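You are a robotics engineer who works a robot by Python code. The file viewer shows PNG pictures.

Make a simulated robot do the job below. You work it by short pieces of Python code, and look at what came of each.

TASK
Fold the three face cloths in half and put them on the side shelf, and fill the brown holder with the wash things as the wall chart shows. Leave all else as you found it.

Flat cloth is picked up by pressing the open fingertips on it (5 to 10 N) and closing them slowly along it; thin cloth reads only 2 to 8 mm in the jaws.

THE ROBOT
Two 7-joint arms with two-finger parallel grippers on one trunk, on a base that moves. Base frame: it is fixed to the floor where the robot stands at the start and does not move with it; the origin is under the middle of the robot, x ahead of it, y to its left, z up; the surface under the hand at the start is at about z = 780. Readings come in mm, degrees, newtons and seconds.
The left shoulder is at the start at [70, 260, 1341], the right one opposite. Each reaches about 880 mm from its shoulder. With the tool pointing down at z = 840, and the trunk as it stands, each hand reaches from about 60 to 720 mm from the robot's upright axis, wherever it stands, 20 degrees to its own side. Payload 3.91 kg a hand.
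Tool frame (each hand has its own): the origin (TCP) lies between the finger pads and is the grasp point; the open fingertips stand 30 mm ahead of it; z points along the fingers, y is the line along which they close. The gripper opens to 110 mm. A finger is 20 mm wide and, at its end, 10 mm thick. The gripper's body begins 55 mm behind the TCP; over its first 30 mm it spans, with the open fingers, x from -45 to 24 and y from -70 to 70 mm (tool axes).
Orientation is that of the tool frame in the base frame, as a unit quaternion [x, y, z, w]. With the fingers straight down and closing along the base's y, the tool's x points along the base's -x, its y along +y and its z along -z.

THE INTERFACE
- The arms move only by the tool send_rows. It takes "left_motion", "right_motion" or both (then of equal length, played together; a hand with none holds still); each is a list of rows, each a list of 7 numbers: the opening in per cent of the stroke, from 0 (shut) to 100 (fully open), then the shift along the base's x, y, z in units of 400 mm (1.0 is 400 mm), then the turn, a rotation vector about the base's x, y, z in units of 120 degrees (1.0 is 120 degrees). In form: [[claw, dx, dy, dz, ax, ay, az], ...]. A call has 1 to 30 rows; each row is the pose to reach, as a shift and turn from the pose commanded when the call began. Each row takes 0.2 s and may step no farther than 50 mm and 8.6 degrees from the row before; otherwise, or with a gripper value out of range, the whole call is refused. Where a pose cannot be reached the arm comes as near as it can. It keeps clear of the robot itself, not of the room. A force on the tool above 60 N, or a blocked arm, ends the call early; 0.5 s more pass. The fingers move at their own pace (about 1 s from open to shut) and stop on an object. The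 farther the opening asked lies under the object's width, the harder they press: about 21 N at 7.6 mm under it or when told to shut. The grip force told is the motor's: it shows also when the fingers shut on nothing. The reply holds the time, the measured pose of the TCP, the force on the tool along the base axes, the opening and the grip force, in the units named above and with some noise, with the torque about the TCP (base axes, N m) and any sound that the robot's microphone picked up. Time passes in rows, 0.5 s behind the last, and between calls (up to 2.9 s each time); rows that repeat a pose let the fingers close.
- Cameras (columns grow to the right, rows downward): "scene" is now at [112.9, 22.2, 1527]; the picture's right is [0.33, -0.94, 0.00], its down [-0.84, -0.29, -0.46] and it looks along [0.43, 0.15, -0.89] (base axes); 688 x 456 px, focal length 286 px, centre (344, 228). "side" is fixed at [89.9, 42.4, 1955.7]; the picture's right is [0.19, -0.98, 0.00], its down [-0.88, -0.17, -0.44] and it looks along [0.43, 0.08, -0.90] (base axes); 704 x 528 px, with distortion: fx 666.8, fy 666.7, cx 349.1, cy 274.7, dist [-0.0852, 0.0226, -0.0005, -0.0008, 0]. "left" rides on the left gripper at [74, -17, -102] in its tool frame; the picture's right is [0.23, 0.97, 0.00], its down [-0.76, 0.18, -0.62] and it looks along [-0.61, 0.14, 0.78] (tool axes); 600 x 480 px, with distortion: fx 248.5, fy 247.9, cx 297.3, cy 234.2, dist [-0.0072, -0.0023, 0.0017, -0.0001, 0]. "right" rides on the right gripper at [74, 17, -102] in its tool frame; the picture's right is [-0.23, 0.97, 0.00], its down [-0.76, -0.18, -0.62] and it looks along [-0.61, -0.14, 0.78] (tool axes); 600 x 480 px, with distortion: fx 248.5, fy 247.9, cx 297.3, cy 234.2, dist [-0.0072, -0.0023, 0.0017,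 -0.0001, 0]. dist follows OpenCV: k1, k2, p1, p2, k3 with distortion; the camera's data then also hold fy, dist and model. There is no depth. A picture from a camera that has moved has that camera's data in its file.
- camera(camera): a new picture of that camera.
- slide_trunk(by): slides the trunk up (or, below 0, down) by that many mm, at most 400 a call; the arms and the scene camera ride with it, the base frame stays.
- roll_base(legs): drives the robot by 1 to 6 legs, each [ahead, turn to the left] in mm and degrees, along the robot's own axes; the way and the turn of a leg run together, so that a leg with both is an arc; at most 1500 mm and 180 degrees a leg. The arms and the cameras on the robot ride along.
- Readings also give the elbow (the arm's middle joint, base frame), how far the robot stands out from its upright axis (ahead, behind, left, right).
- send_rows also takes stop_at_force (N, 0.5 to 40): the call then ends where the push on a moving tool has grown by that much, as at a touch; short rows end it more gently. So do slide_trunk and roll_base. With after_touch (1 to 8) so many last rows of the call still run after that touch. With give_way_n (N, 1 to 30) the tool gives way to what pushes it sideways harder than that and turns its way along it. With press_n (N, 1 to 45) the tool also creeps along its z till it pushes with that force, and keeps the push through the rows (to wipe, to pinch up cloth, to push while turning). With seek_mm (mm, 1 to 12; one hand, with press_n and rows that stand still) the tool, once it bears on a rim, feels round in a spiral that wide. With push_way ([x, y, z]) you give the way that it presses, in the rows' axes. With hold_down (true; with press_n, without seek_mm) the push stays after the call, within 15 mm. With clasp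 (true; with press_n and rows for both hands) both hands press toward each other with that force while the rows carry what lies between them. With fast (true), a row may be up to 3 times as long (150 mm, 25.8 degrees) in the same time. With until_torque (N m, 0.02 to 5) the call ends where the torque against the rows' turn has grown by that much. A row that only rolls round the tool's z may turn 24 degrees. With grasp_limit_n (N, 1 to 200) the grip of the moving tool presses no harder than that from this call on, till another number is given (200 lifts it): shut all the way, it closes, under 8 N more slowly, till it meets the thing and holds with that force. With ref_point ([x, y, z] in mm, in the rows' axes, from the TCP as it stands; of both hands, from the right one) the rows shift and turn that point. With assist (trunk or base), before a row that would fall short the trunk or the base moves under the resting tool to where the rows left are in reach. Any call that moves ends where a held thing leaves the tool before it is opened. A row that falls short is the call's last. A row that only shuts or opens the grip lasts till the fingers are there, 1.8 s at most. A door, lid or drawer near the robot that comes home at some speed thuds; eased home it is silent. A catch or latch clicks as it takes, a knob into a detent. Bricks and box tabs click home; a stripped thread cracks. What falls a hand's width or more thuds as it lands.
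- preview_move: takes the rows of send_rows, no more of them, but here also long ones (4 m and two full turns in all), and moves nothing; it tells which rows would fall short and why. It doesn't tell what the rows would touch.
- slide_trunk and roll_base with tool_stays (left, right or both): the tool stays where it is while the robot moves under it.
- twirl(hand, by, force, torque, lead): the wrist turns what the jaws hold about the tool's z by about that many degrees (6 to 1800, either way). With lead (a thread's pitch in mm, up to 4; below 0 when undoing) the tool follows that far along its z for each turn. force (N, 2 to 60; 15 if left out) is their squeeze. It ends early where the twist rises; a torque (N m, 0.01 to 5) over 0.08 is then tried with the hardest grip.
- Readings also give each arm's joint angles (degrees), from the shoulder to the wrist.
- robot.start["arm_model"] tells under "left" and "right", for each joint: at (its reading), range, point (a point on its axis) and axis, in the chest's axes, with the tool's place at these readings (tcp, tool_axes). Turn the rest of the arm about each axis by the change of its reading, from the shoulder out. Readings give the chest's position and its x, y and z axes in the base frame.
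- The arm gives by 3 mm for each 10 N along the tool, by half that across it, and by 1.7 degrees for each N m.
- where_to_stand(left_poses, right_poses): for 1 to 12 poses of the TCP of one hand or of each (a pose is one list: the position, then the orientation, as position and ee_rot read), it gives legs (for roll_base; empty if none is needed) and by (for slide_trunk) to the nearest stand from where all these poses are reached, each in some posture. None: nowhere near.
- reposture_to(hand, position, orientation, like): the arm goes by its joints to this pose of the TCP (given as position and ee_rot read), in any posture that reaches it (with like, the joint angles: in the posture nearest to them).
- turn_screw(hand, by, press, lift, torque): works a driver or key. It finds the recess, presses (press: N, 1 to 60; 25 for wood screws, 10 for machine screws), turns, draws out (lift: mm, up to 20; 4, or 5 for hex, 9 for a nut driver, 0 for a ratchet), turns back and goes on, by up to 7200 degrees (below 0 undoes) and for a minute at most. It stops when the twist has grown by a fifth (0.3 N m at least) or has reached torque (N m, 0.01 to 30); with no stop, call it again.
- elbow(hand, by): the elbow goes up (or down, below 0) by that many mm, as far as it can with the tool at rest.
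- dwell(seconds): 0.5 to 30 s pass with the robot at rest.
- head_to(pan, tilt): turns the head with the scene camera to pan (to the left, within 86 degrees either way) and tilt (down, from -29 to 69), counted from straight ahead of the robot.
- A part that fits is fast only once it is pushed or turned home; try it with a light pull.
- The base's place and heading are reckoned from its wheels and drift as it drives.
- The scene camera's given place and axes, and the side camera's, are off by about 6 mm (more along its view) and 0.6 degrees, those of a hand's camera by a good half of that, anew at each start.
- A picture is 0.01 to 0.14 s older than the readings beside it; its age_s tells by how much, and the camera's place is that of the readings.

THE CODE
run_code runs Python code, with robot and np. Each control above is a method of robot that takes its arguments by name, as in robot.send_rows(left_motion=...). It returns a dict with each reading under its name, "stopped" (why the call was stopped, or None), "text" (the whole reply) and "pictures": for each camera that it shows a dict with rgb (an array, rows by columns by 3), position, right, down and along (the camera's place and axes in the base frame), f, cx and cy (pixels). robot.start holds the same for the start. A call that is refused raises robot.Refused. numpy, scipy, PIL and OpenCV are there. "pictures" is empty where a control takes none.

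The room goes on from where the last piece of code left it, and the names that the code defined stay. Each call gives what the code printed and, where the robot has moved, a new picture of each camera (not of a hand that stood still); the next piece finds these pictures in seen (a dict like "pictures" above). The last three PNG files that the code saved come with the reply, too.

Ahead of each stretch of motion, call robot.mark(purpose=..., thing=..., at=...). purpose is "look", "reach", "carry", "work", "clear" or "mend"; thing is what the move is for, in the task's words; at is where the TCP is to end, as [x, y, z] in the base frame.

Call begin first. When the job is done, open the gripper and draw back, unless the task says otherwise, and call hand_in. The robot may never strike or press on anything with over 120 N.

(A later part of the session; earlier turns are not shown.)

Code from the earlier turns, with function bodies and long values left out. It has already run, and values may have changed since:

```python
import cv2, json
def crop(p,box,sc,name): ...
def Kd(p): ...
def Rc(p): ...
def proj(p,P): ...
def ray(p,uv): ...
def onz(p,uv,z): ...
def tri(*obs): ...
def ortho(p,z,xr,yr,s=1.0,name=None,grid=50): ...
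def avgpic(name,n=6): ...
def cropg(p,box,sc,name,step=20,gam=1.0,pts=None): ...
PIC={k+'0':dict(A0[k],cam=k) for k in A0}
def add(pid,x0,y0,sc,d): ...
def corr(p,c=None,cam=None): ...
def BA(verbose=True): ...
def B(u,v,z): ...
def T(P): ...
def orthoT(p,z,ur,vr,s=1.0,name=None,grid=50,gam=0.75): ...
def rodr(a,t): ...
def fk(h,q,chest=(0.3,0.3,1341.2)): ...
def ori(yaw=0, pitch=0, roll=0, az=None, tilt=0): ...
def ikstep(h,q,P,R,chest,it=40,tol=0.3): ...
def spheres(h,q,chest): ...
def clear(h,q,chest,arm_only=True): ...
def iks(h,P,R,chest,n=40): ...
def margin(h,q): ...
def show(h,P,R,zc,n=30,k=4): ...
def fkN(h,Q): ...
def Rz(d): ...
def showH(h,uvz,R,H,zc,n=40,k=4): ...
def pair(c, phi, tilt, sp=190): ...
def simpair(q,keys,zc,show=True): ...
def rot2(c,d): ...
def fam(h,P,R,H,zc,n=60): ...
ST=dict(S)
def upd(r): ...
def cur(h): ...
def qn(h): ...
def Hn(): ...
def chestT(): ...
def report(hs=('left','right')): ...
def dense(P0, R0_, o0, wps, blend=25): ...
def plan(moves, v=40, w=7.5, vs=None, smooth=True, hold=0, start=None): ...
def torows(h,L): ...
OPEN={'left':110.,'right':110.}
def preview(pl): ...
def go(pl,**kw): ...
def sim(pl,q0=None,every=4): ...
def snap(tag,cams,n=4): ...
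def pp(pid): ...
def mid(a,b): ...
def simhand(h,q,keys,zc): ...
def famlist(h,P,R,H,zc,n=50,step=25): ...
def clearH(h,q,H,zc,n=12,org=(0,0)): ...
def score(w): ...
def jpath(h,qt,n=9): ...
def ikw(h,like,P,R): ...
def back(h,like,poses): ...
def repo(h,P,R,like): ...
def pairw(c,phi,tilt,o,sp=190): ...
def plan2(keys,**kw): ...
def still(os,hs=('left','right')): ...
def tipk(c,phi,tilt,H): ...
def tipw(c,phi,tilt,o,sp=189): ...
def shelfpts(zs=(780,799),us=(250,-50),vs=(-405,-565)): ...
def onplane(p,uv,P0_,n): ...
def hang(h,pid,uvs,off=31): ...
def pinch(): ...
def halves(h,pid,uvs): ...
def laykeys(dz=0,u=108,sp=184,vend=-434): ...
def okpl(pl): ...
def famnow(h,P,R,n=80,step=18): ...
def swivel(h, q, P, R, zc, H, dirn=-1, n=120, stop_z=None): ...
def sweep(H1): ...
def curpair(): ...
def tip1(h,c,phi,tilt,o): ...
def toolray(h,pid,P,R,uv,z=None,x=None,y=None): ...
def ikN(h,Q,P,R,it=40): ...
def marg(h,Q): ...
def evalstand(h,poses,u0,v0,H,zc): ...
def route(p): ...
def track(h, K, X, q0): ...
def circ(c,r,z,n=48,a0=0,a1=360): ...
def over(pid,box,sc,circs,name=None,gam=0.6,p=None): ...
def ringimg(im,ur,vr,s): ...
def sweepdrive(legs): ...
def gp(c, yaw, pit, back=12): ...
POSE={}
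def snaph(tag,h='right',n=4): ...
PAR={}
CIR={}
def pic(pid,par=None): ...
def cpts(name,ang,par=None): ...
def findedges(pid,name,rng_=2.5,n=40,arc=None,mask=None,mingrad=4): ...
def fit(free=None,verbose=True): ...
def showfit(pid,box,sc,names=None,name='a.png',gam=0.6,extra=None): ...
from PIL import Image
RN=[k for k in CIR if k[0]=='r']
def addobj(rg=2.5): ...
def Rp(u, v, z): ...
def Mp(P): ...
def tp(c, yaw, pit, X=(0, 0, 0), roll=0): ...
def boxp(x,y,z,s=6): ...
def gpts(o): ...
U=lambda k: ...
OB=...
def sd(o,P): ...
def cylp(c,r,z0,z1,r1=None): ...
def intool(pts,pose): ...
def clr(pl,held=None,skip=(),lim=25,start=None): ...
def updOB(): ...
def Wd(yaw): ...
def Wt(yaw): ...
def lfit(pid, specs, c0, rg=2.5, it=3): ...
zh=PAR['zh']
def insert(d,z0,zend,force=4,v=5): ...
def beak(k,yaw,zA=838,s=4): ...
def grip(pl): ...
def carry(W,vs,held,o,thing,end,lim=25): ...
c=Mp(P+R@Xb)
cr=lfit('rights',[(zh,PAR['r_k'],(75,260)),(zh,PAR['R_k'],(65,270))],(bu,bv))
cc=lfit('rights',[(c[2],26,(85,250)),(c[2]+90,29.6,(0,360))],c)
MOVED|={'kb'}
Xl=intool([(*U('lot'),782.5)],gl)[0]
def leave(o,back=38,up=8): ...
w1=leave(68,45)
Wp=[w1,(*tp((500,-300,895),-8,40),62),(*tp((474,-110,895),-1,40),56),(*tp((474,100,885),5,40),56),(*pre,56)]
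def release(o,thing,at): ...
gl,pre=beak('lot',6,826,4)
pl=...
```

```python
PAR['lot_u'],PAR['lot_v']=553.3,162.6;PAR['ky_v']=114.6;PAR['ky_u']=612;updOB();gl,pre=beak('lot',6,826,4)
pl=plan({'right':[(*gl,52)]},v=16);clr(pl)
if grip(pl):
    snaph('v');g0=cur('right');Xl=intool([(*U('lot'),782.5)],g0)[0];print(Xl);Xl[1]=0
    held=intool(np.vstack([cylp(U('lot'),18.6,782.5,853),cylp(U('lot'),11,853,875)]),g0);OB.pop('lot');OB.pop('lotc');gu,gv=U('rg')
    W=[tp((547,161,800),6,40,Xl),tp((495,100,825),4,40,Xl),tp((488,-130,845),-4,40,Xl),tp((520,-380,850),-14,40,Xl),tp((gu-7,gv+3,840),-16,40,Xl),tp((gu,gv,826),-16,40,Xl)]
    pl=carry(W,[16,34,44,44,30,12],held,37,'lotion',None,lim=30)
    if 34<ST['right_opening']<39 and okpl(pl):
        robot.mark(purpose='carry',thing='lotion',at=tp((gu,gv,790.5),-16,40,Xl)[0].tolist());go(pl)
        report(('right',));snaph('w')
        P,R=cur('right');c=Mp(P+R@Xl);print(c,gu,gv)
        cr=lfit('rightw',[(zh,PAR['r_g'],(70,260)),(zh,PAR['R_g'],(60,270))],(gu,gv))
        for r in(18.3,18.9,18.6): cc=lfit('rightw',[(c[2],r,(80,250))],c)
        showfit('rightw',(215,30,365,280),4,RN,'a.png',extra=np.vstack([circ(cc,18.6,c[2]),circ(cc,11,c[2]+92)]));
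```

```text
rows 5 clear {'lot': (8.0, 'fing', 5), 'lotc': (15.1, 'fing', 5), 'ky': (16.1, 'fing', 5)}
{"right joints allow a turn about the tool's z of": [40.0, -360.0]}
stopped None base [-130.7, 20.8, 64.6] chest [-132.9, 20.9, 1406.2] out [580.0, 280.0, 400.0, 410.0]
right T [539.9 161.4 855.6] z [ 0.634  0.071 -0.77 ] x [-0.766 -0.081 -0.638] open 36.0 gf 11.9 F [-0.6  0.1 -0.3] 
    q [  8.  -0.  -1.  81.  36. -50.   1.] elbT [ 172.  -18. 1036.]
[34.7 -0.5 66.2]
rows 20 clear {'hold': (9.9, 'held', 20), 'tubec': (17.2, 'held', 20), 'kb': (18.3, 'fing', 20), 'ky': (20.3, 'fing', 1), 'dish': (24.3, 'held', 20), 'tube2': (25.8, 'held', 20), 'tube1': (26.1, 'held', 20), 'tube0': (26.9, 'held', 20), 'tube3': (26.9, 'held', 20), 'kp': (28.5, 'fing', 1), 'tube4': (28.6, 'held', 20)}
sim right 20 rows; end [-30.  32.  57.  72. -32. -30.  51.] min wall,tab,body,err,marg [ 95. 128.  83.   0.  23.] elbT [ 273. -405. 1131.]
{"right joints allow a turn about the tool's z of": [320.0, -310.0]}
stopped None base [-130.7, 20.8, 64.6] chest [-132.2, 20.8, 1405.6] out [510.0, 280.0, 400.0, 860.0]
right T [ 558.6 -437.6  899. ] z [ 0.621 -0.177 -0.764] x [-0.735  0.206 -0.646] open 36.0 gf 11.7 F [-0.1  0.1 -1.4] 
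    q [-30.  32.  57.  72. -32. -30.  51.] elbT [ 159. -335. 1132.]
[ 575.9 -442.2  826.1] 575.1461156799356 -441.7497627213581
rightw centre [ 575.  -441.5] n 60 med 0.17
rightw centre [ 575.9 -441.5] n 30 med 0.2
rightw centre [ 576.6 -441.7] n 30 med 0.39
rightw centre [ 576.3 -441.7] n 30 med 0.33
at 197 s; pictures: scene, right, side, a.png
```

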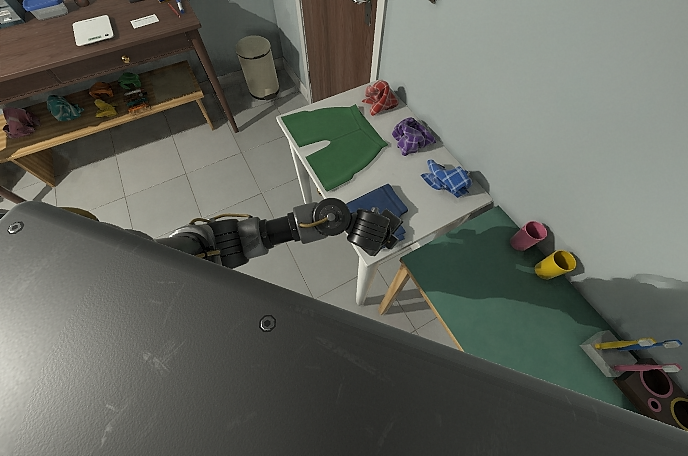

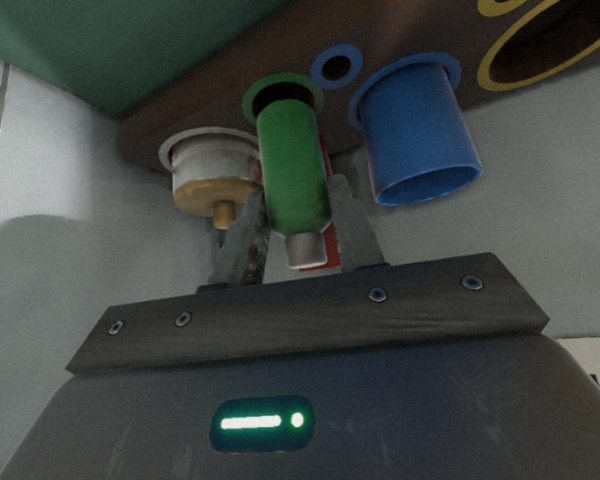

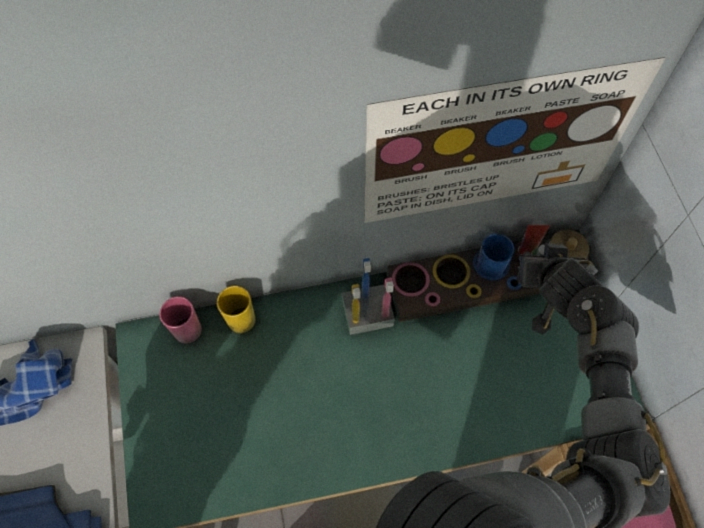

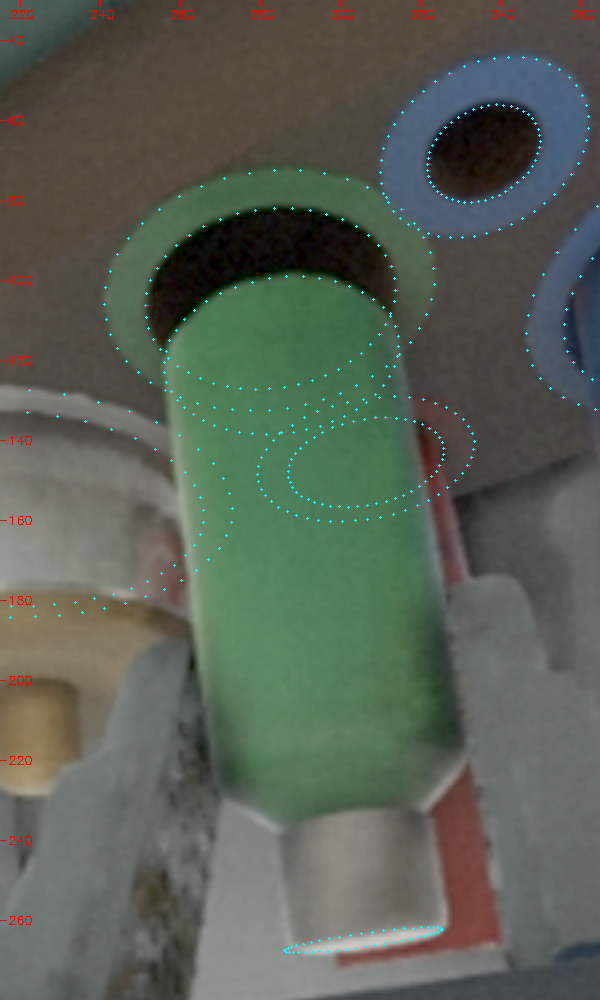

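```python
insert(cr-np.array([575.8,-441.5]),c[2],782)
snaph('x')
```

```text
{"right joints allow a turn about the tool's z of": [300.0, -310.0], 'stopped in row 10 (right hand)': "the force on the tool changed by as much as was asked; the commanded pose now lies on the row's line, as far along as the tool got"}
STOPPED stopped in row 10 (right hand): the force on the tool changed by as much as was asked; the commanded pose now lies on the row's line, as far along as the tool got
stopped stopped in row 10 (right hand): the force on the tool changed by as much as was asked; the commanded pose now lies on the row's line, as far along as the tool got base [-130.7, 20.8, 64.6] chest [-131.9, 20.5, 1405.5] out [510.0, 280.0, 400.0, 860.0]
right T [ 557.4 -437.7  863.1] z [ 0.619 -0.177 -0.765] x [-0.736  0.208 -0.644] open 36.0 gf 12.3 F [-0.1  0.4 -1.3] 
    q [-27.  32.  53.  65. -27. -26.  47.] elbT [ 169. -324. 1123.]
bottom z 790.2
at 199 s; pictures: scene, right, side
```

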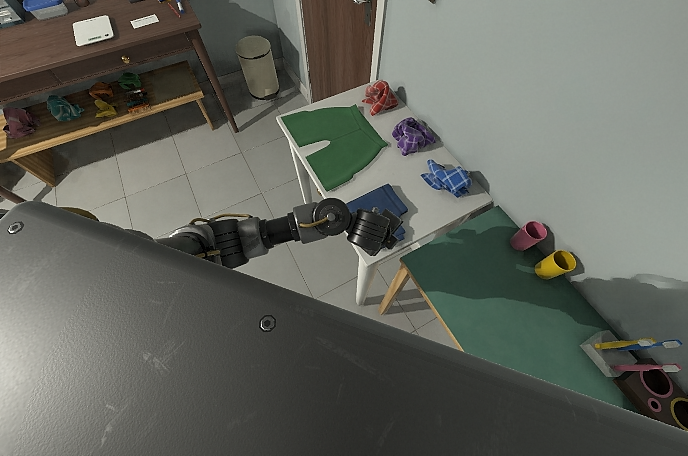

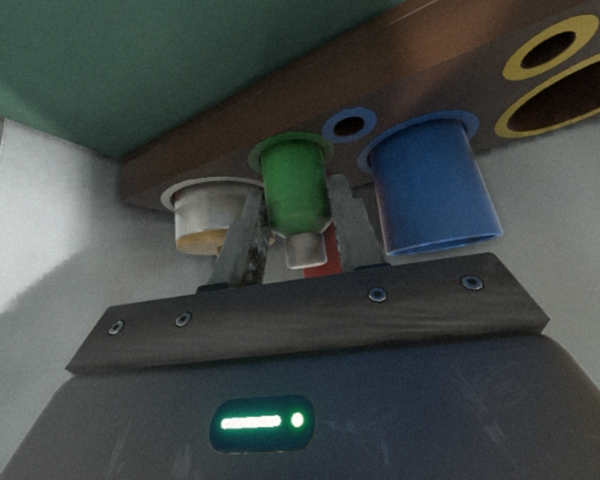

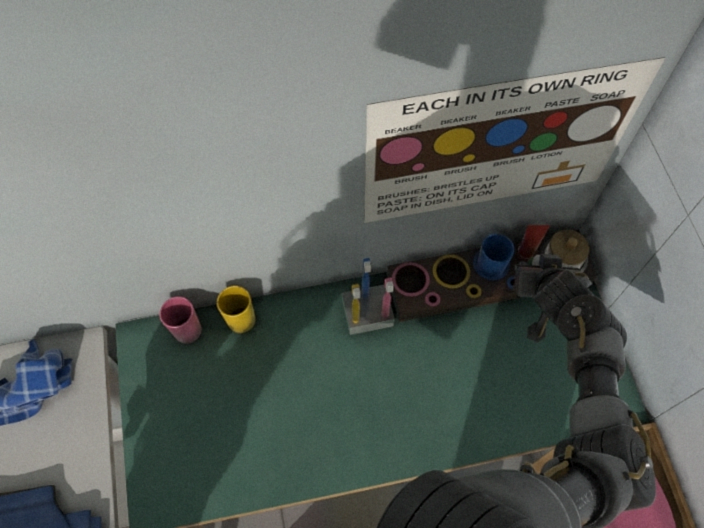

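```python
OB['lot']=('c',(575,-441.5),18.6,790,862);OB['lotc']=('c',(575,-441.5),11.2,860,883);MOVED|={'lot','lotc'}
for zA in(845,852,858):
    g,_=beak('ky',5,zA,3);X=intool([(*U('ky'),782.5)],g)[0]
    for yaw in(-10,-20,-27):
        w=tp((*U('ry'),790),yaw,40,X);print('Y',zA,yaw,end=' ');clr({'right':[(*w,67)]},start=w,lim=22)
OB['kyn']=('c',U('ry'),29.7,790,880.5)
for zA in(850,859):
    g,_=beak('kp',5,zA,3);X=intool([(*U('kp'),782.5)],g)[0]
    for yaw in(-5,0,5,10,15,20):
        w=tp((*U('rp'),790),yaw,40,X);print('P',zA,yaw,end=' ');clr({'right':[(*w,66)]},start=w,lim=25)
OB.pop('kyn');
```

```text
Y 845 -10 rows 1 clear {'kb': (1.4, 'fing', 1)}
Y 845 -20 rows 1 clear {'kb': (4.7, 'fing', 1), 'wallB': (15.5, 'fing', 1)}
Y 845 -27 rows 1 clear {'kb': (6.4, 'fing', 1), 'wallB': (11.1, 'fing', 1)}
Y 852 -10 rows 1 clear {'kb': (4.2, 'fing', 1)}
Y 852 -20 rows 1 clear {'kb': (4.7, 'fing', 1), 'wallB': (15.5, 'fing', 1)}
Y 852 -27 rows 1 clear {'kb': (6.4, 'fing', 1), 'wallB': (11.1, 'fing', 1)}
Y 858 -10 rows 1 clear {'kb': (5.0, 'fing', 1)}
Y 858 -20 rows 1 clear {'kb': (4.7, 'fing', 1), 'wallB': (15.5, 'fing', 1)}
Y 858 -27 rows 1 clear {'kb': (6.4, 'fing', 1), 'wallB': (11.1, 'fing', 1)}
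P 850 -5 rows 1 clear {'pb': (-5.6, 'body', 1), 'kyn': (1.8, 'fing', 1)}
P 850 0 rows 1 clear {'pb': (-0.2, 'body', 1), 'kyn': (1.0, 'fing', 1)}
P 850 5 rows 1 clear {'kyn': (0.2, 'fing', 1), 'pb': (4.7, 'body', 1)}
P 850 10 rows 1 clear {'kyn': (-0.8, 'fing', 1), 'pb': (9.1, 'body', 1), 'wallB': (22.1, 'fing', 1)}
P 850 15 rows 1 clear {'kyn': (-2.2, 'fing', 1), 'pb': (13.0, 'body', 1), 'wallB': (18.6, 'fing', 1)}
P 850 20 rows 1 clear {'kyn': (-2.9, 'fing', 1), 'wallB': (15.3, 'fing', 1), 'pb': (16.2, 'body', 1)}
P 859 -5 rows 1 clear {'pb': (-5.5, 'body', 1), 'kyn': (5.7, 'fing', 1)}
P 859 0 rows 1 clear {'pb': (-0.2, 'body', 1), 'kyn': (3.6, 'fing', 1)}
P 859 5 rows 1 clear {'kyn': (1.2, 'fing', 1), 'pb': (4.7, 'body', 1)}
P 859 10 rows 1 clear {'kyn': (-0.8, 'fing', 1), 'pb': (9.1, 'body', 1), 'wallB': (22.1, 'fing', 1)}
P 859 15 rows 1 clear {'kyn': (-0.9, 'fing', 1), 'pb': (13.0, 'body', 1), 'wallB': (18.6, 'fing', 1)}
P 859 20 rows 1 clear {'kyn': (-0.9, 'fing', 1), 'wallB': (15.3, 'fing', 1), 'pb': (16.2, 'body', 1)}
at 199 s; pictures: none, as the robot has not moved
```

```python
def toolface(pid,x=10,yr=(-70,70),zr=(-60,40),s=9):
    q=corr(PIC[pid]);P,R=POSE[pid];ys=np.arange(yr[0],yr[1],1/s);zs=np.arange(zr[1],zr[0],-1/s);Y,Z=np.meshgrid(ys,zs)
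    X=np.c_[np.full(Y.size,x),Y.ravel(),Z.ravel()];uv=proj(q,P+X@R.T).reshape(*Y.shape,2).astype(np.float32)
    c=cv2.remap(PIC[pid]['rgb'].astype(np.uint8),uv[...,0],uv[...,1],cv2.INTER_CUBIC);c=np.ascontiguousarray((255*(c/255.)**0.6).astype(np.uint8))
    for y in range(yr[0],yr[1],10): cv2.line(c,(int((y-yr[0])*s),0),(int((y-yr[0])*s),2000),(255,0,0),1);cv2.putText(c,str(y),(int((y-yr[0])*s)+2,12),0,.45,(255,255,0),1)
    for z in range(zr[0],zr[1],10): cv2.line(c,(0,int((zr[1]-z)*s)),(2000,int((zr[1]-z)*s)),(255,0,0),1);cv2.putText(c,str(z),(2,int((zr[1]-z)*s)-2),0,.45,(255,255,0),1)
    return c
Image.fromarray(toolface('rightq')).save('a.png')
pts=np.vstack([B(PAR[k+'_u'],PAR[k+'_v'],PAR[k+'_z']) for k in('yb0','yb1','pb0','pb1','bb0','bb1')])
showfit('sideb',(335,250,400,340),12,['rpo'],'b.png',extra=pts);
snap('x',['scene']);PIC['scenex']['stand']=1
showfit('scenex',(575,325,688,395),12,['rpo'],'c.png',extra=pts);
```

```text
at 199 s; pictures: a.png, b.png, c.png
```

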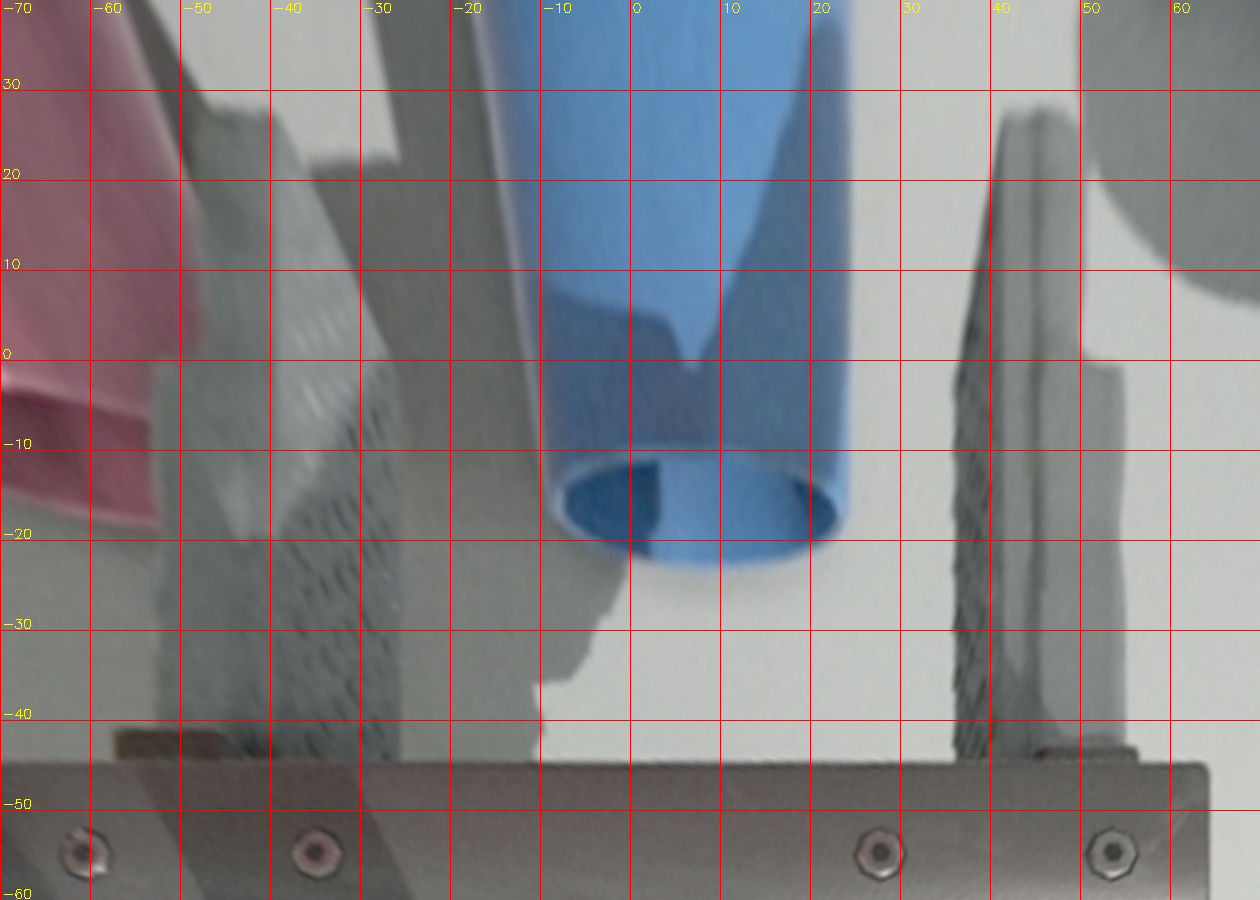

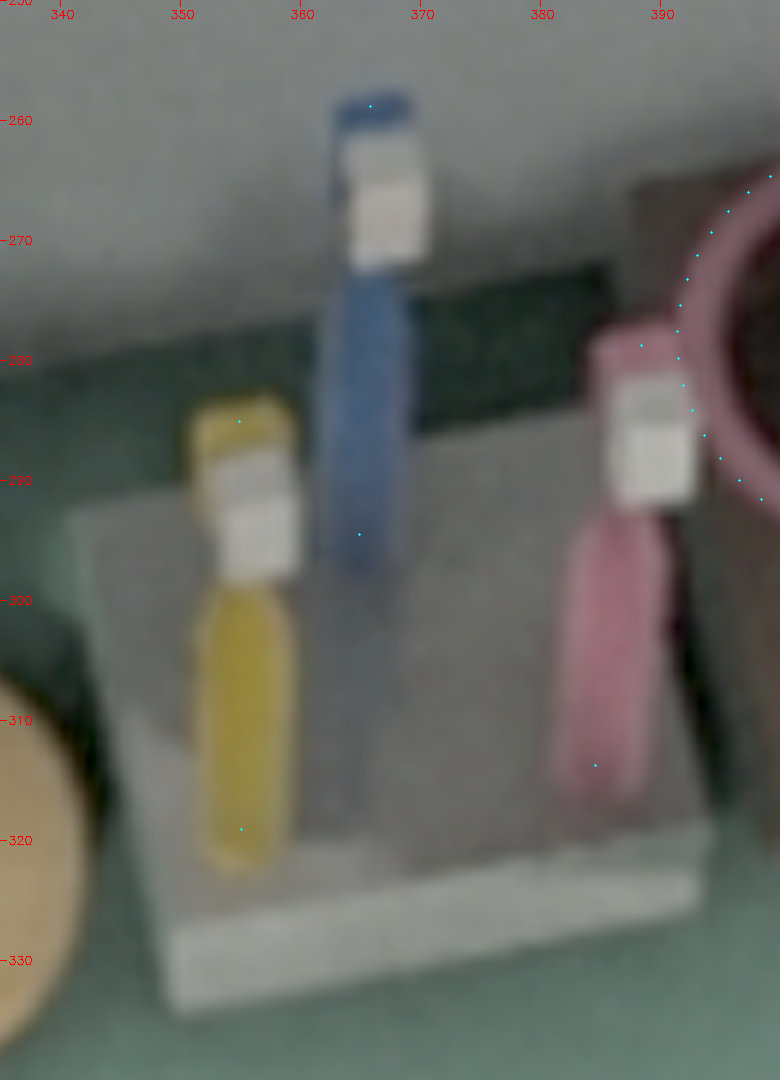

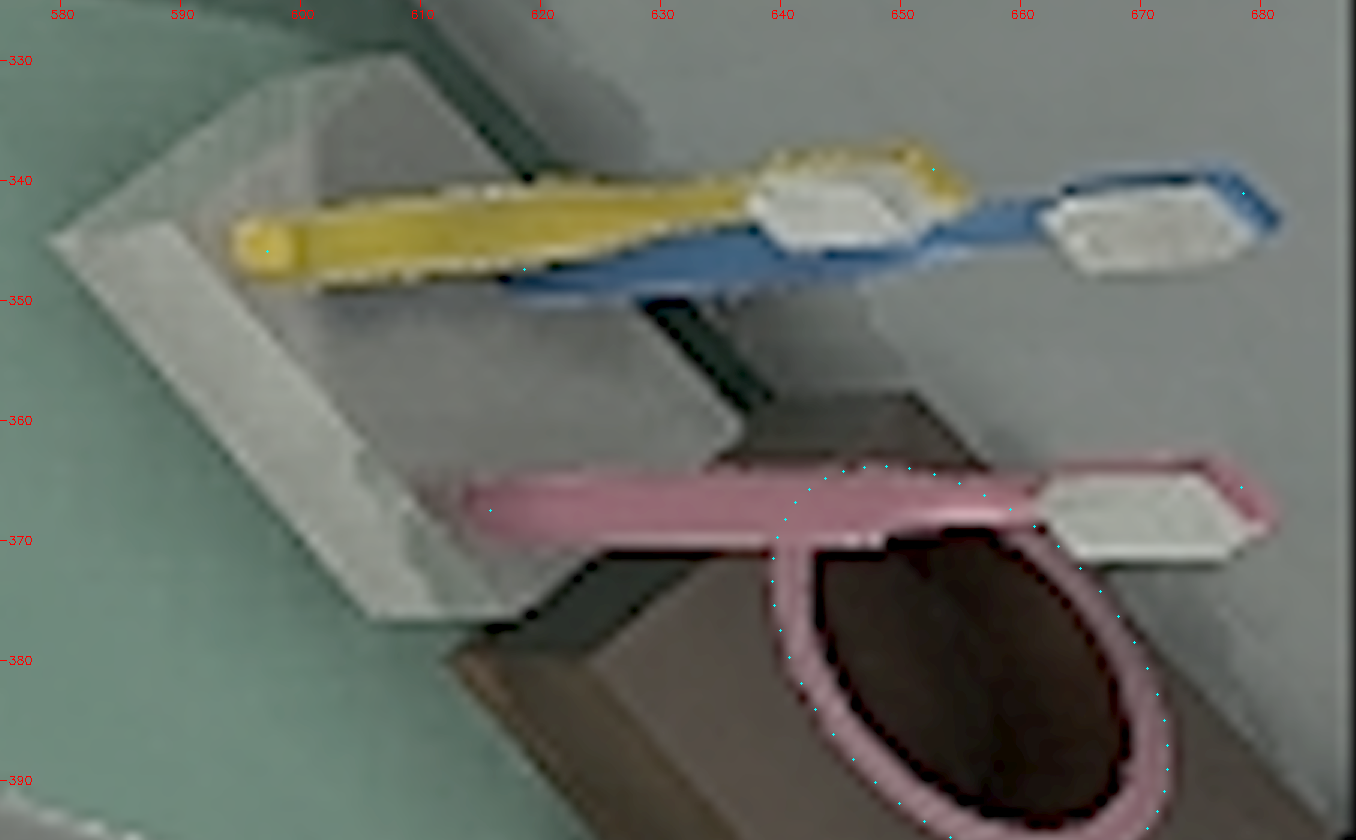

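```python
def gpts(o):
    F=[]
    for s in(1,-1):
        F+=[boxp((-10,10),(s*o/2,s*(o/2+10)),(0,29.5),3.3),boxp((-10.5,10.5),(s*o/2,s*(o/2+14.5)),(-50,0),4),boxp((-12,12),(s*o/2,s*(o/2+18)),(-55,-48),6)]
    return {'fing':np.vstack(F),'body':np.vstack([boxp((-45,24),(-54,54),(-85,-55),4),boxp((-45,45),(-55,55),(-150,-85),8),boxp((-45,45),(-45,45),(-250,-150),10)]),'cam':boxp((50,98),(-15,50),(-135,-95),8)}
for k in('yb','pb','bb'):
    u,v=U(k+'0');OB[k]=('c',(u,v),6.5,813,962);OB[k+'h']=('b',(u-14,u+3),(v-7,v+7),(928,962))
for zA in(848,853):
    g,_=beak('ky',5,zA,4);X=intool([(*U('ky'),782.5)],g)[0]
    for yaw in(-5,-12,-20):
        w=tp((*U('ry'),790),yaw,40,X);print('Y',zA,yaw,end=' ');clr({'right':[(*w,67)]},start=w,lim=22)
OB['kyn']=('c',U('ry'),29.7,790,880.5)
for zA,s in((853,4),(857,4),(853,7)):
    g,_=beak('kp',5,zA,s);X=intool([(*U('kp'),782.5)],g)[0]
    for yaw in(5,10,15):
        w=tp((*U('rp'),790),yaw,40,X);print('P',zA,s,yaw,end=' ');clr({'right':[(*w,66)]},start=w,lim=25)
OB.pop('kyn');
```

```text
Y 848 -5 rows 1 clear {'kb': (6.8, 'fing', 1)}
Y 848 -12 rows 1 clear {'kb': (5.8, 'fing', 1)}
Y 848 -20 rows 1 clear {'kb': (6.2, 'fing', 1), 'wallB': (17.0, 'fing', 1)}
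Y 853 -5 rows 1 clear {'kb': (6.8, 'fing', 1)}
Y 853 -12 rows 1 clear {'kb': (5.8, 'fing', 1)}
Y 853 -20 rows 1 clear {'kb': (6.2, 'fing', 1), 'wallB': (17.0, 'fing', 1)}
P 853 4 5 rows 1 clear {'kyn': (7.0, 'fing', 1), 'pbh': (7.4, 'body', 1), 'pb': (8.2, 'body', 1)}
P 853 4 10 rows 1 clear {'kyn': (4.1, 'fing', 1), 'pbh': (11.7, 'body', 1), 'pb': (12.6, 'body', 1), 'wallB': (23.6, 'fing', 1)}
P 853 4 15 rows 1 clear {'kyn': (2.7, 'fing', 1), 'pbh': (15.4, 'body', 1), 'pb': (16.4, 'body', 1), 'wallB': (20.1, 'fing', 1)}
P 857 4 5 rows 1 clear {'kyn': (7.2, 'fing', 1), 'pbh': (7.5, 'body', 1), 'pb': (8.2, 'body', 1)}
P 857 4 10 rows 1 clear {'kyn': (6.2, 'fing', 1), 'pbh': (11.7, 'body', 1), 'pb': (12.6, 'body', 1), 'wallB': (23.6, 'fing', 1)}
P 857 4 15 rows 1 clear {'kyn': (4.9, 'fing', 1), 'pbh': (15.4, 'body', 1), 'pb': (16.4, 'body', 1), 'wallB': (20.1, 'fing', 1)}
P 853 7 5 rows 1 clear {'kyn': (7.2, 'fing', 1), 'pbh': (7.5, 'body', 1), 'pb': (8.2, 'body', 1)}
P 853 7 10 rows 1 clear {'kyn': (4.9, 'fing', 1), 'pbh': (11.7, 'body', 1), 'pb': (12.6, 'body', 1)}
P 853 7 15 rows 1 clear {'kyn': (2.7, 'fing', 1), 'pbh': (15.4, 'body', 1), 'pb': (16.4, 'body', 1), 'wallB': (23.0, 'fing', 1)}
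at 199 s; pictures: none, as the robot has not moved
```

```python
gy,pre=beak('ky',5,850,4)
Wp=[leave(46,40,8),(*tp((490,-340,895),-10,40),60),(*tp((476,-110,895),-2,40),76),(*tp((500,60,897),4,40),78),(*pre,78)]
pl=plan({'right':Wp},vs=[20,38,46,44,30],start={'right':(*cur('right'),46)});clr(pl,lim=25);sim(pl)
if okpl(pl) and release(46,'lotion',Wp[0][0]):
    pl=plan({'right':Wp},vs=[20,38,46,44,30])
    robot.mark(purpose='reach',thing='yellow beaker',at=gy[0].tolist());go(pl)
report(('right',));snaph('y')
cy=lfit('righty',[(PAR['zk'],29.6,(0,360)),(PAR['zt'],26,(100,270))],U('ky'))
cp=lfit('righty',[(PAR['zk'],29.6,(-60,60)),(PAR['zt'],26,(130,300))],U('kp'))
showfit('righty',(220,60,520,270),4.5,['kpo','kyo'],'a.png',extra=np.vstack([circ(cy,26,PAR['zt']),circ(cp,26,PAR['zt'])]));
```

```text
rows 17 clear {'lot': (3.6, 'fing', 1), 'lotc': (11.2, 'fing', 1), 'dish': (13.3, 'fing', 1), 'kb': (16.3, 'fing', 1), 'hold': (18.7, 'fing', 1)}
sim right 17 rows; end [  4.   5.  -0.  94.  38. -59.  -1.] min wall,tab,body,err,marg [102. 131. 106.   0.  28.] elbT [ 290. -135. 1031.]
open 46.1
{"right joints allow a turn about the tool's z of": [50.0, -360.0]}
stopped None base [-130.7, 20.8, 64.6] chest [-132.9, 20.6, 1405.6] out [570.0, 280.0, 400.0, 470.0]
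right T [547.8 109.4 897.3] z [ 0.645  0.054 -0.762] x [-0.76  -0.064 -0.647] open 78.0 gf 0.1 F [-0.4  0.4 -0.6] 
    q [  4.   5.  -0.  94.  38. -58.  -1.] elbT [ 174.  -61. 1031.]
righty centre [612.2 114.9] n 56 med 0.39
righty centre [611.7 218.3] n 48 med 0.26
at 204 s; pictures: scene, right, side, a.png
```

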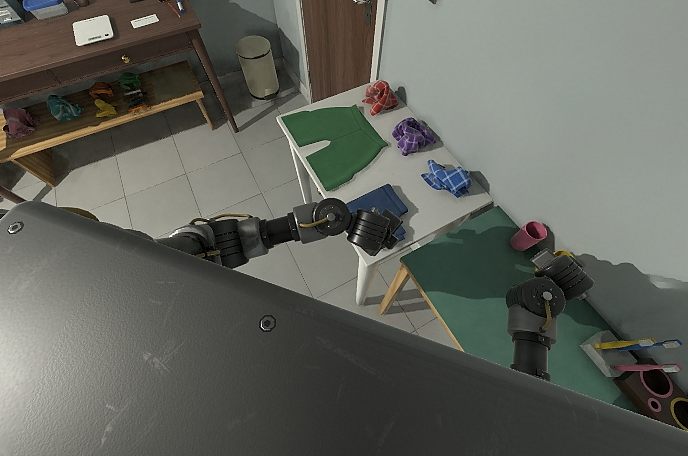

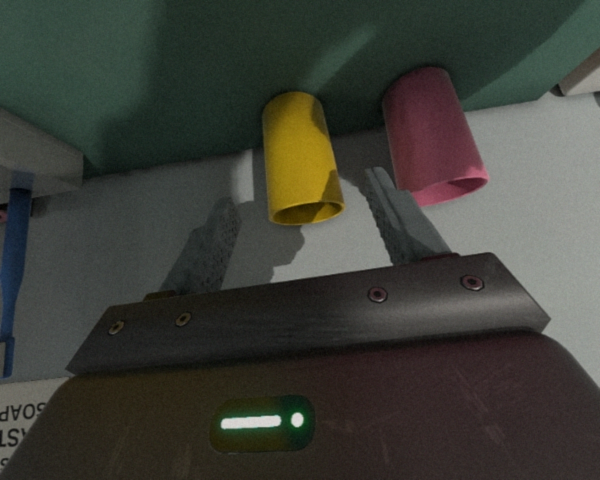

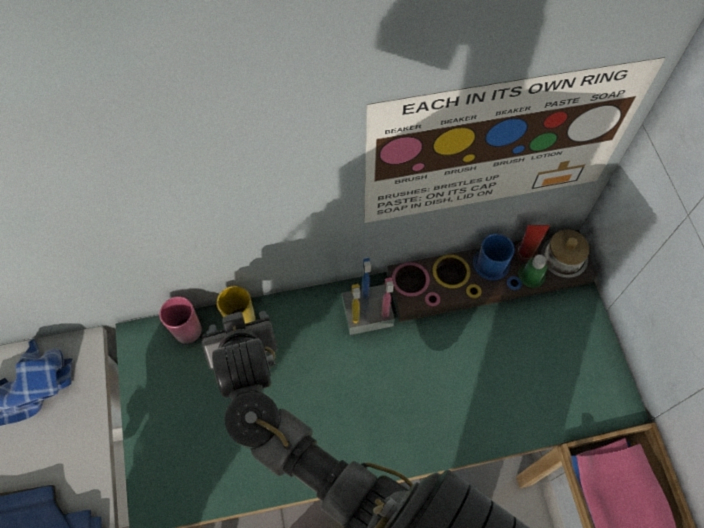

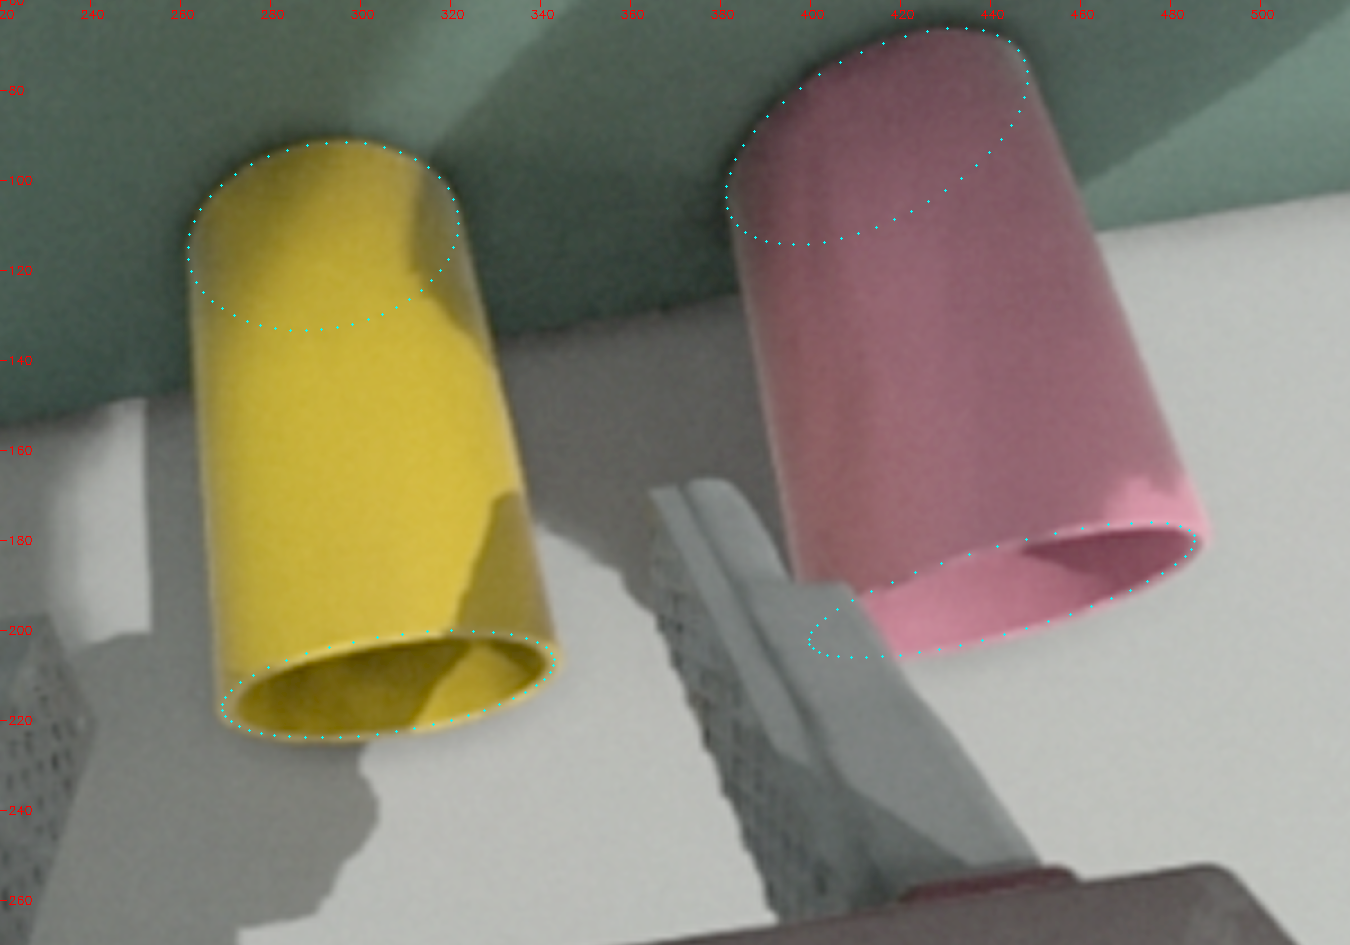

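```python
PAR['ky_u'],PAR['ky_v']=612,114.6;PAR['kp_u'],PAR['kp_v']=611.7,218.0;updOB();gy,pre=beak('ky',5,850,4)
pl=plan({'right':[(*gy,74)]},v=16);clr(pl)
if grip(pl):
    g0=cur('right');Xb=intool([(*U('ky'),782.5)],g0)[0];print(Xb);Xb[1]=0
    held=intool(cylp(U('ky'),26,782.5,872.5,29.7),g0);OB.pop('ky');yu,yv=U('ry')
    W=[tp((603,112,803),5,40,Xb),tp((505,50,828),3,40,Xb),tp((482,-60,845),0,40,Xb),tp((485,-190,850),-4,40,Xb),tp((545,-278,848),-7,40,Xb),tp((yu-7,yv+1,840),-7,40,Xb),tp((yu-0.5,yv,826),-7,40,Xb)]
    pl=carry(W,[16,36,42,42,38,28,12],held,59,'yellow beaker',None,lim=30)
    if 55<ST['right_opening']<61 and okpl(pl):
        robot.mark(purpose='carry',thing='yellow beaker',at=tp((yu,yv,790),-7,40,Xb)[0].tolist());go(pl)
        report(('right',));snaph('z')
        P,R=cur('right');c=Mp(P+R@Xb);print(c,yu,yv)
        cr=lfit('rightz',[(zh,PAR['r_k'],(80,265)),(zh,PAR['R_k'],(70,275))],(yu,yv))
        cc=lfit('rightz',[(c[2],26,(90,255)),(c[2]+90,29.6,(0,360))],c)
        showfit('rightz',(130,0,420,260),4,RN,'a.png',extra=np.vstack([circ(cc,26,c[2]),circ(cc,29.6,c[2]+90)]));
```

```text
rows 5 clear {'ky': (7.9, 'fing', 5)}
{"right joints allow a turn about the tool's z of": [60.0, -350.0]}
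stopped None base [-130.7, 20.8, 64.6] chest [-132.8, 21.0, 1405.6] out [600.0, 280.0, 400.0, 490.0]
right T [598.2 112.5 879.8] z [ 0.637  0.055 -0.769] x [-0.766 -0.069 -0.639] open 58.8 gf 12.5 F [-0.2  0.3  0.3] 
    q [ 10.   5.   7.  82.  27. -55.   3.] elbT [ 207.  -41. 1040.]
[50.1  0.7 84.8]
rows 18 clear {'hold': (9.9, 'held', 18), 'wallB': (13.2, 'held', 18), 'kb': (18.9, 'fing', 18), 'pbh': (26.5, 'held', 11), 'ybh': (29.7, 'held', 9)}
sim right 18 rows; end [-23.  31.  46.  88. -33. -44.  55.] min wall,tab,body,err,marg [109. 153. 105.   0.  22.] elbT [ 292. -374. 1108.]
{"right joints allow a turn about the tool's z of": [340.0, -300.0]}
stopped None base [-130.7, 20.8, 64.6] chest [-132.5, 20.8, 1405.2] out [510.0, 280.0, 400.0, 790.0]
right T [ 598.2 -291.6  922.6] z [ 0.635 -0.079 -0.768] x [-0.763  0.092 -0.64 ] open 58.8 gf 13.2 F [-0.3  0.3 -1. ] 
    q [-23.  31.  46.  87. -33. -44.  55.] elbT [ 180. -303. 1109.]
[ 614.7 -293.5  825.3] 614.9770651431528 -293.32316316955746
rightz centre [ 614.5 -293.2] n 60 med 0.38
rightz centre [ 615.5 -292.5] n 57 med 0.47
at 211 s; pictures: scene, right, side, a.png
```

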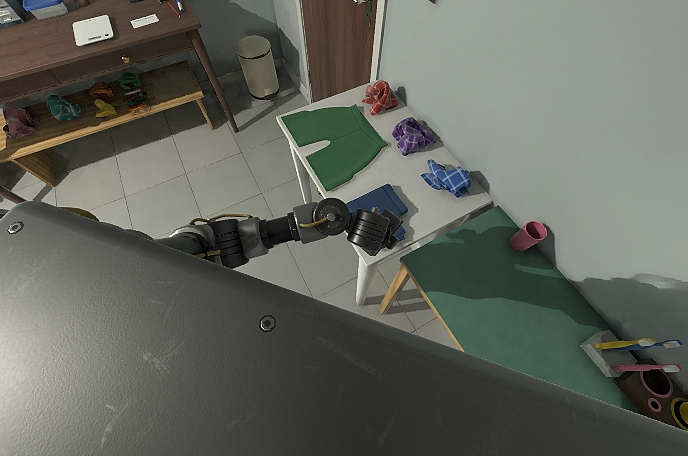

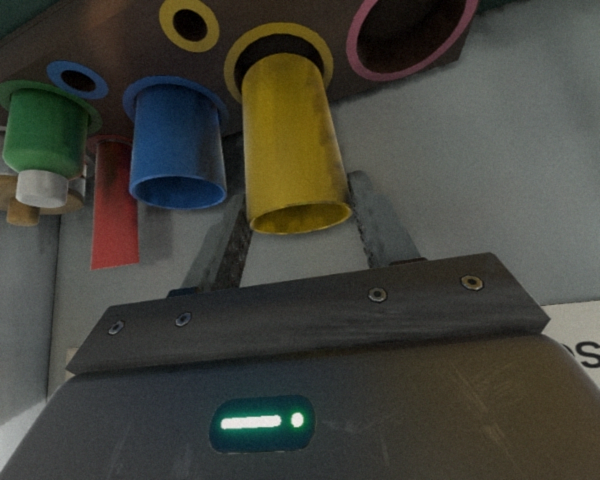

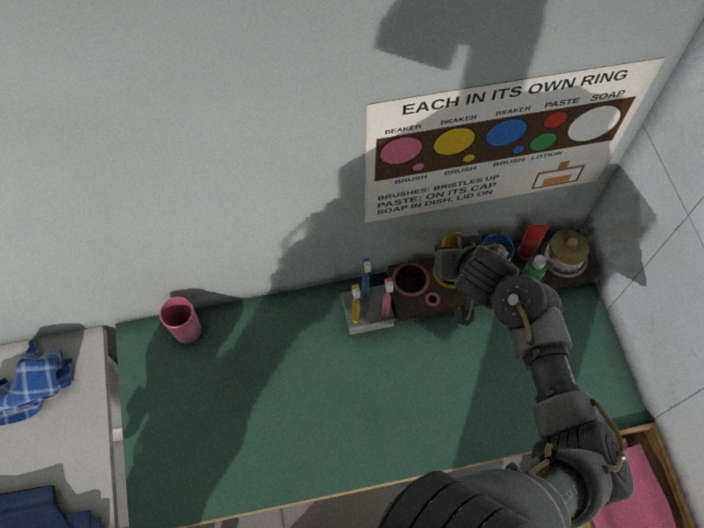

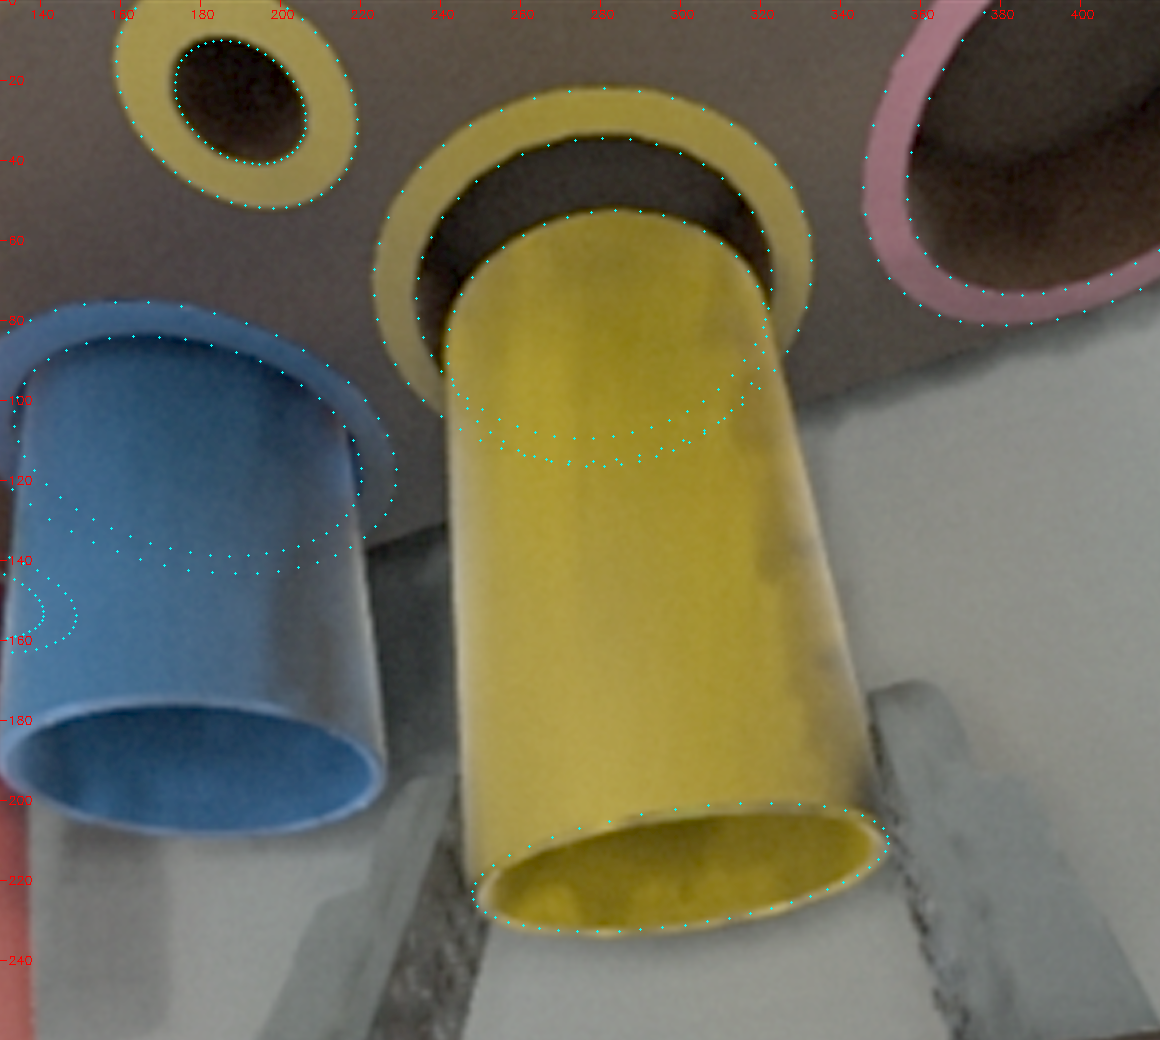

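```python
insert(cr-cc+np.array([0,-0.2]),c[2],782)
snaph('A')
```

```text
{"right joints allow a turn about the tool's z of": [330.0, -290.0], 'stopped in row 9 (right hand)': "the force on the tool changed by as much as was asked; the commanded pose now lies on the row's line, as far along as the tool got"}
STOPPED stopped in row 9 (right hand): the force on the tool changed by as much as was asked; the commanded pose now lies on the row's line, as far along as the tool got
stopped stopped in row 9 (right hand): the force on the tool changed by as much as was asked; the commanded pose now lies on the row's line, as far along as the tool got base [-130.7, 20.8, 64.6] chest [-132.2, 20.8, 1405.2] out [510.0, 280.0, 400.0, 790.0]
right T [ 597.9 -292.5  887.3] z [ 0.636 -0.079 -0.767] x [-0.762  0.091 -0.641] open 58.8 gf 12.4 F [0.2 0.2 0.5] 
    q [-22.  30.  42.  82. -27. -39.  50.] elbT [ 180. -295. 1102.]
bottom z 790.0
at 213 s; pictures: scene, right, side
```

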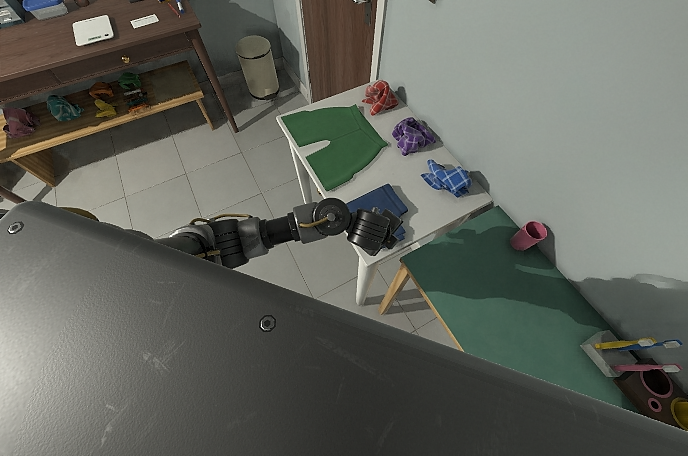

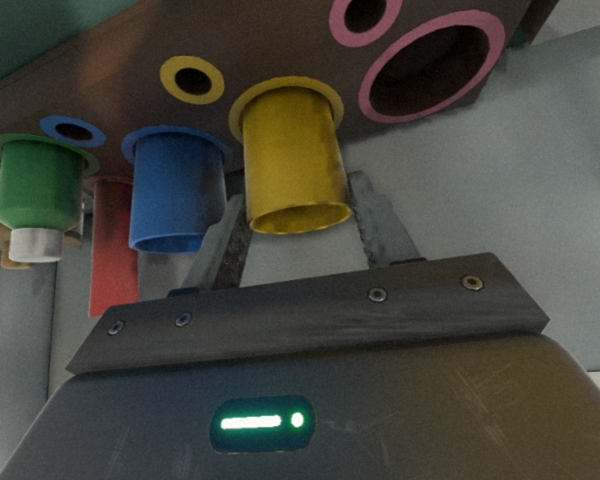

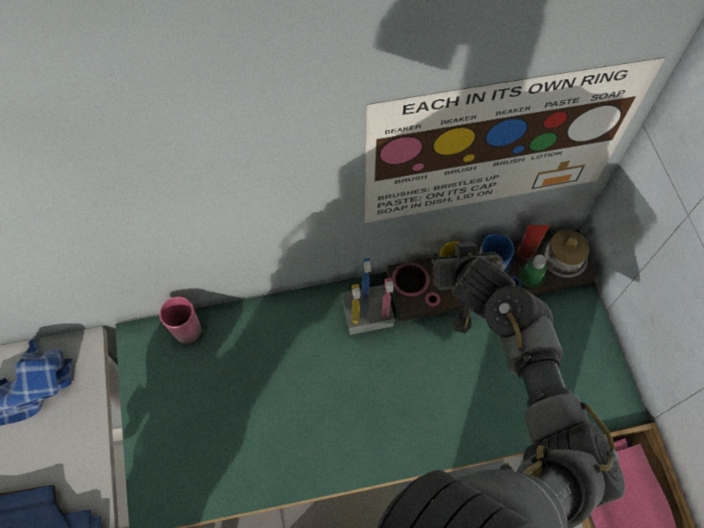

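```python
OB['ky']=('c',(614.5,-293.4),29.7,790,880.5);MOVED|={'ky'}
gk,pre=beak('kp',10,857,4)
Wp=[leave(66,42,18),(*tp((490,-235,910),-4,40),72),(*tp((476,-90,905),1,40),78),(*tp((500,140,905),8,40),78),(*pre,78)]
pl=plan({'right':Wp},vs=[20,38,46,46,32],start={'right':(*cur('right'),66)});clr(pl,lim=30);sim(pl)
if okpl(pl) and release(66,'yellow beaker',Wp[0][0]):
    pl=plan({'right':Wp},vs=[20,38,46,46,32])
    robot.mark(purpose='reach',thing='pink beaker',at=gk[0].tolist());go(pl)
report(('right',));snaph('B')
cp=lfit('rightB',[(PAR['zk'],29.6,(0,360)),(PAR['zt'],26,(100,280))],U('kp'))
```

```text
rows 17 clear {'ky': (2.4, 'fing', 1), 'kb': (6.1, 'fing', 1), 'wallB': (29.9, 'fing', 1)}
sim right 17 rows; end [ 13.   3. -10.  84.  42. -58.  -1.] min wall,tab,body,err,marg [117. 157.  90.   0.  26.] elbT [ 321.  -81. 1044.]
open 65.8
{"right joints allow a turn about the tool's z of": [40.0, -360.0]}
stopped None base [-130.7, 20.8, 64.6] chest [-132.7, 20.6, 1405.2] out [630.0, 280.0, 400.0, 400.0]
right T [548.9 206.9 905.1] z [ 0.636  0.109 -0.764] x [-0.752 -0.131 -0.646] open 77.8 gf 0.1 F [-0.3  0.5 -0.5] 
    q [ 13.   2. -10.  84.  43. -58.  -2.] elbT [ 204.   -7. 1044.]
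rightB centre [611.9 217.9] n 56 med 0.36
at 217 s; pictures: scene, right, side
```

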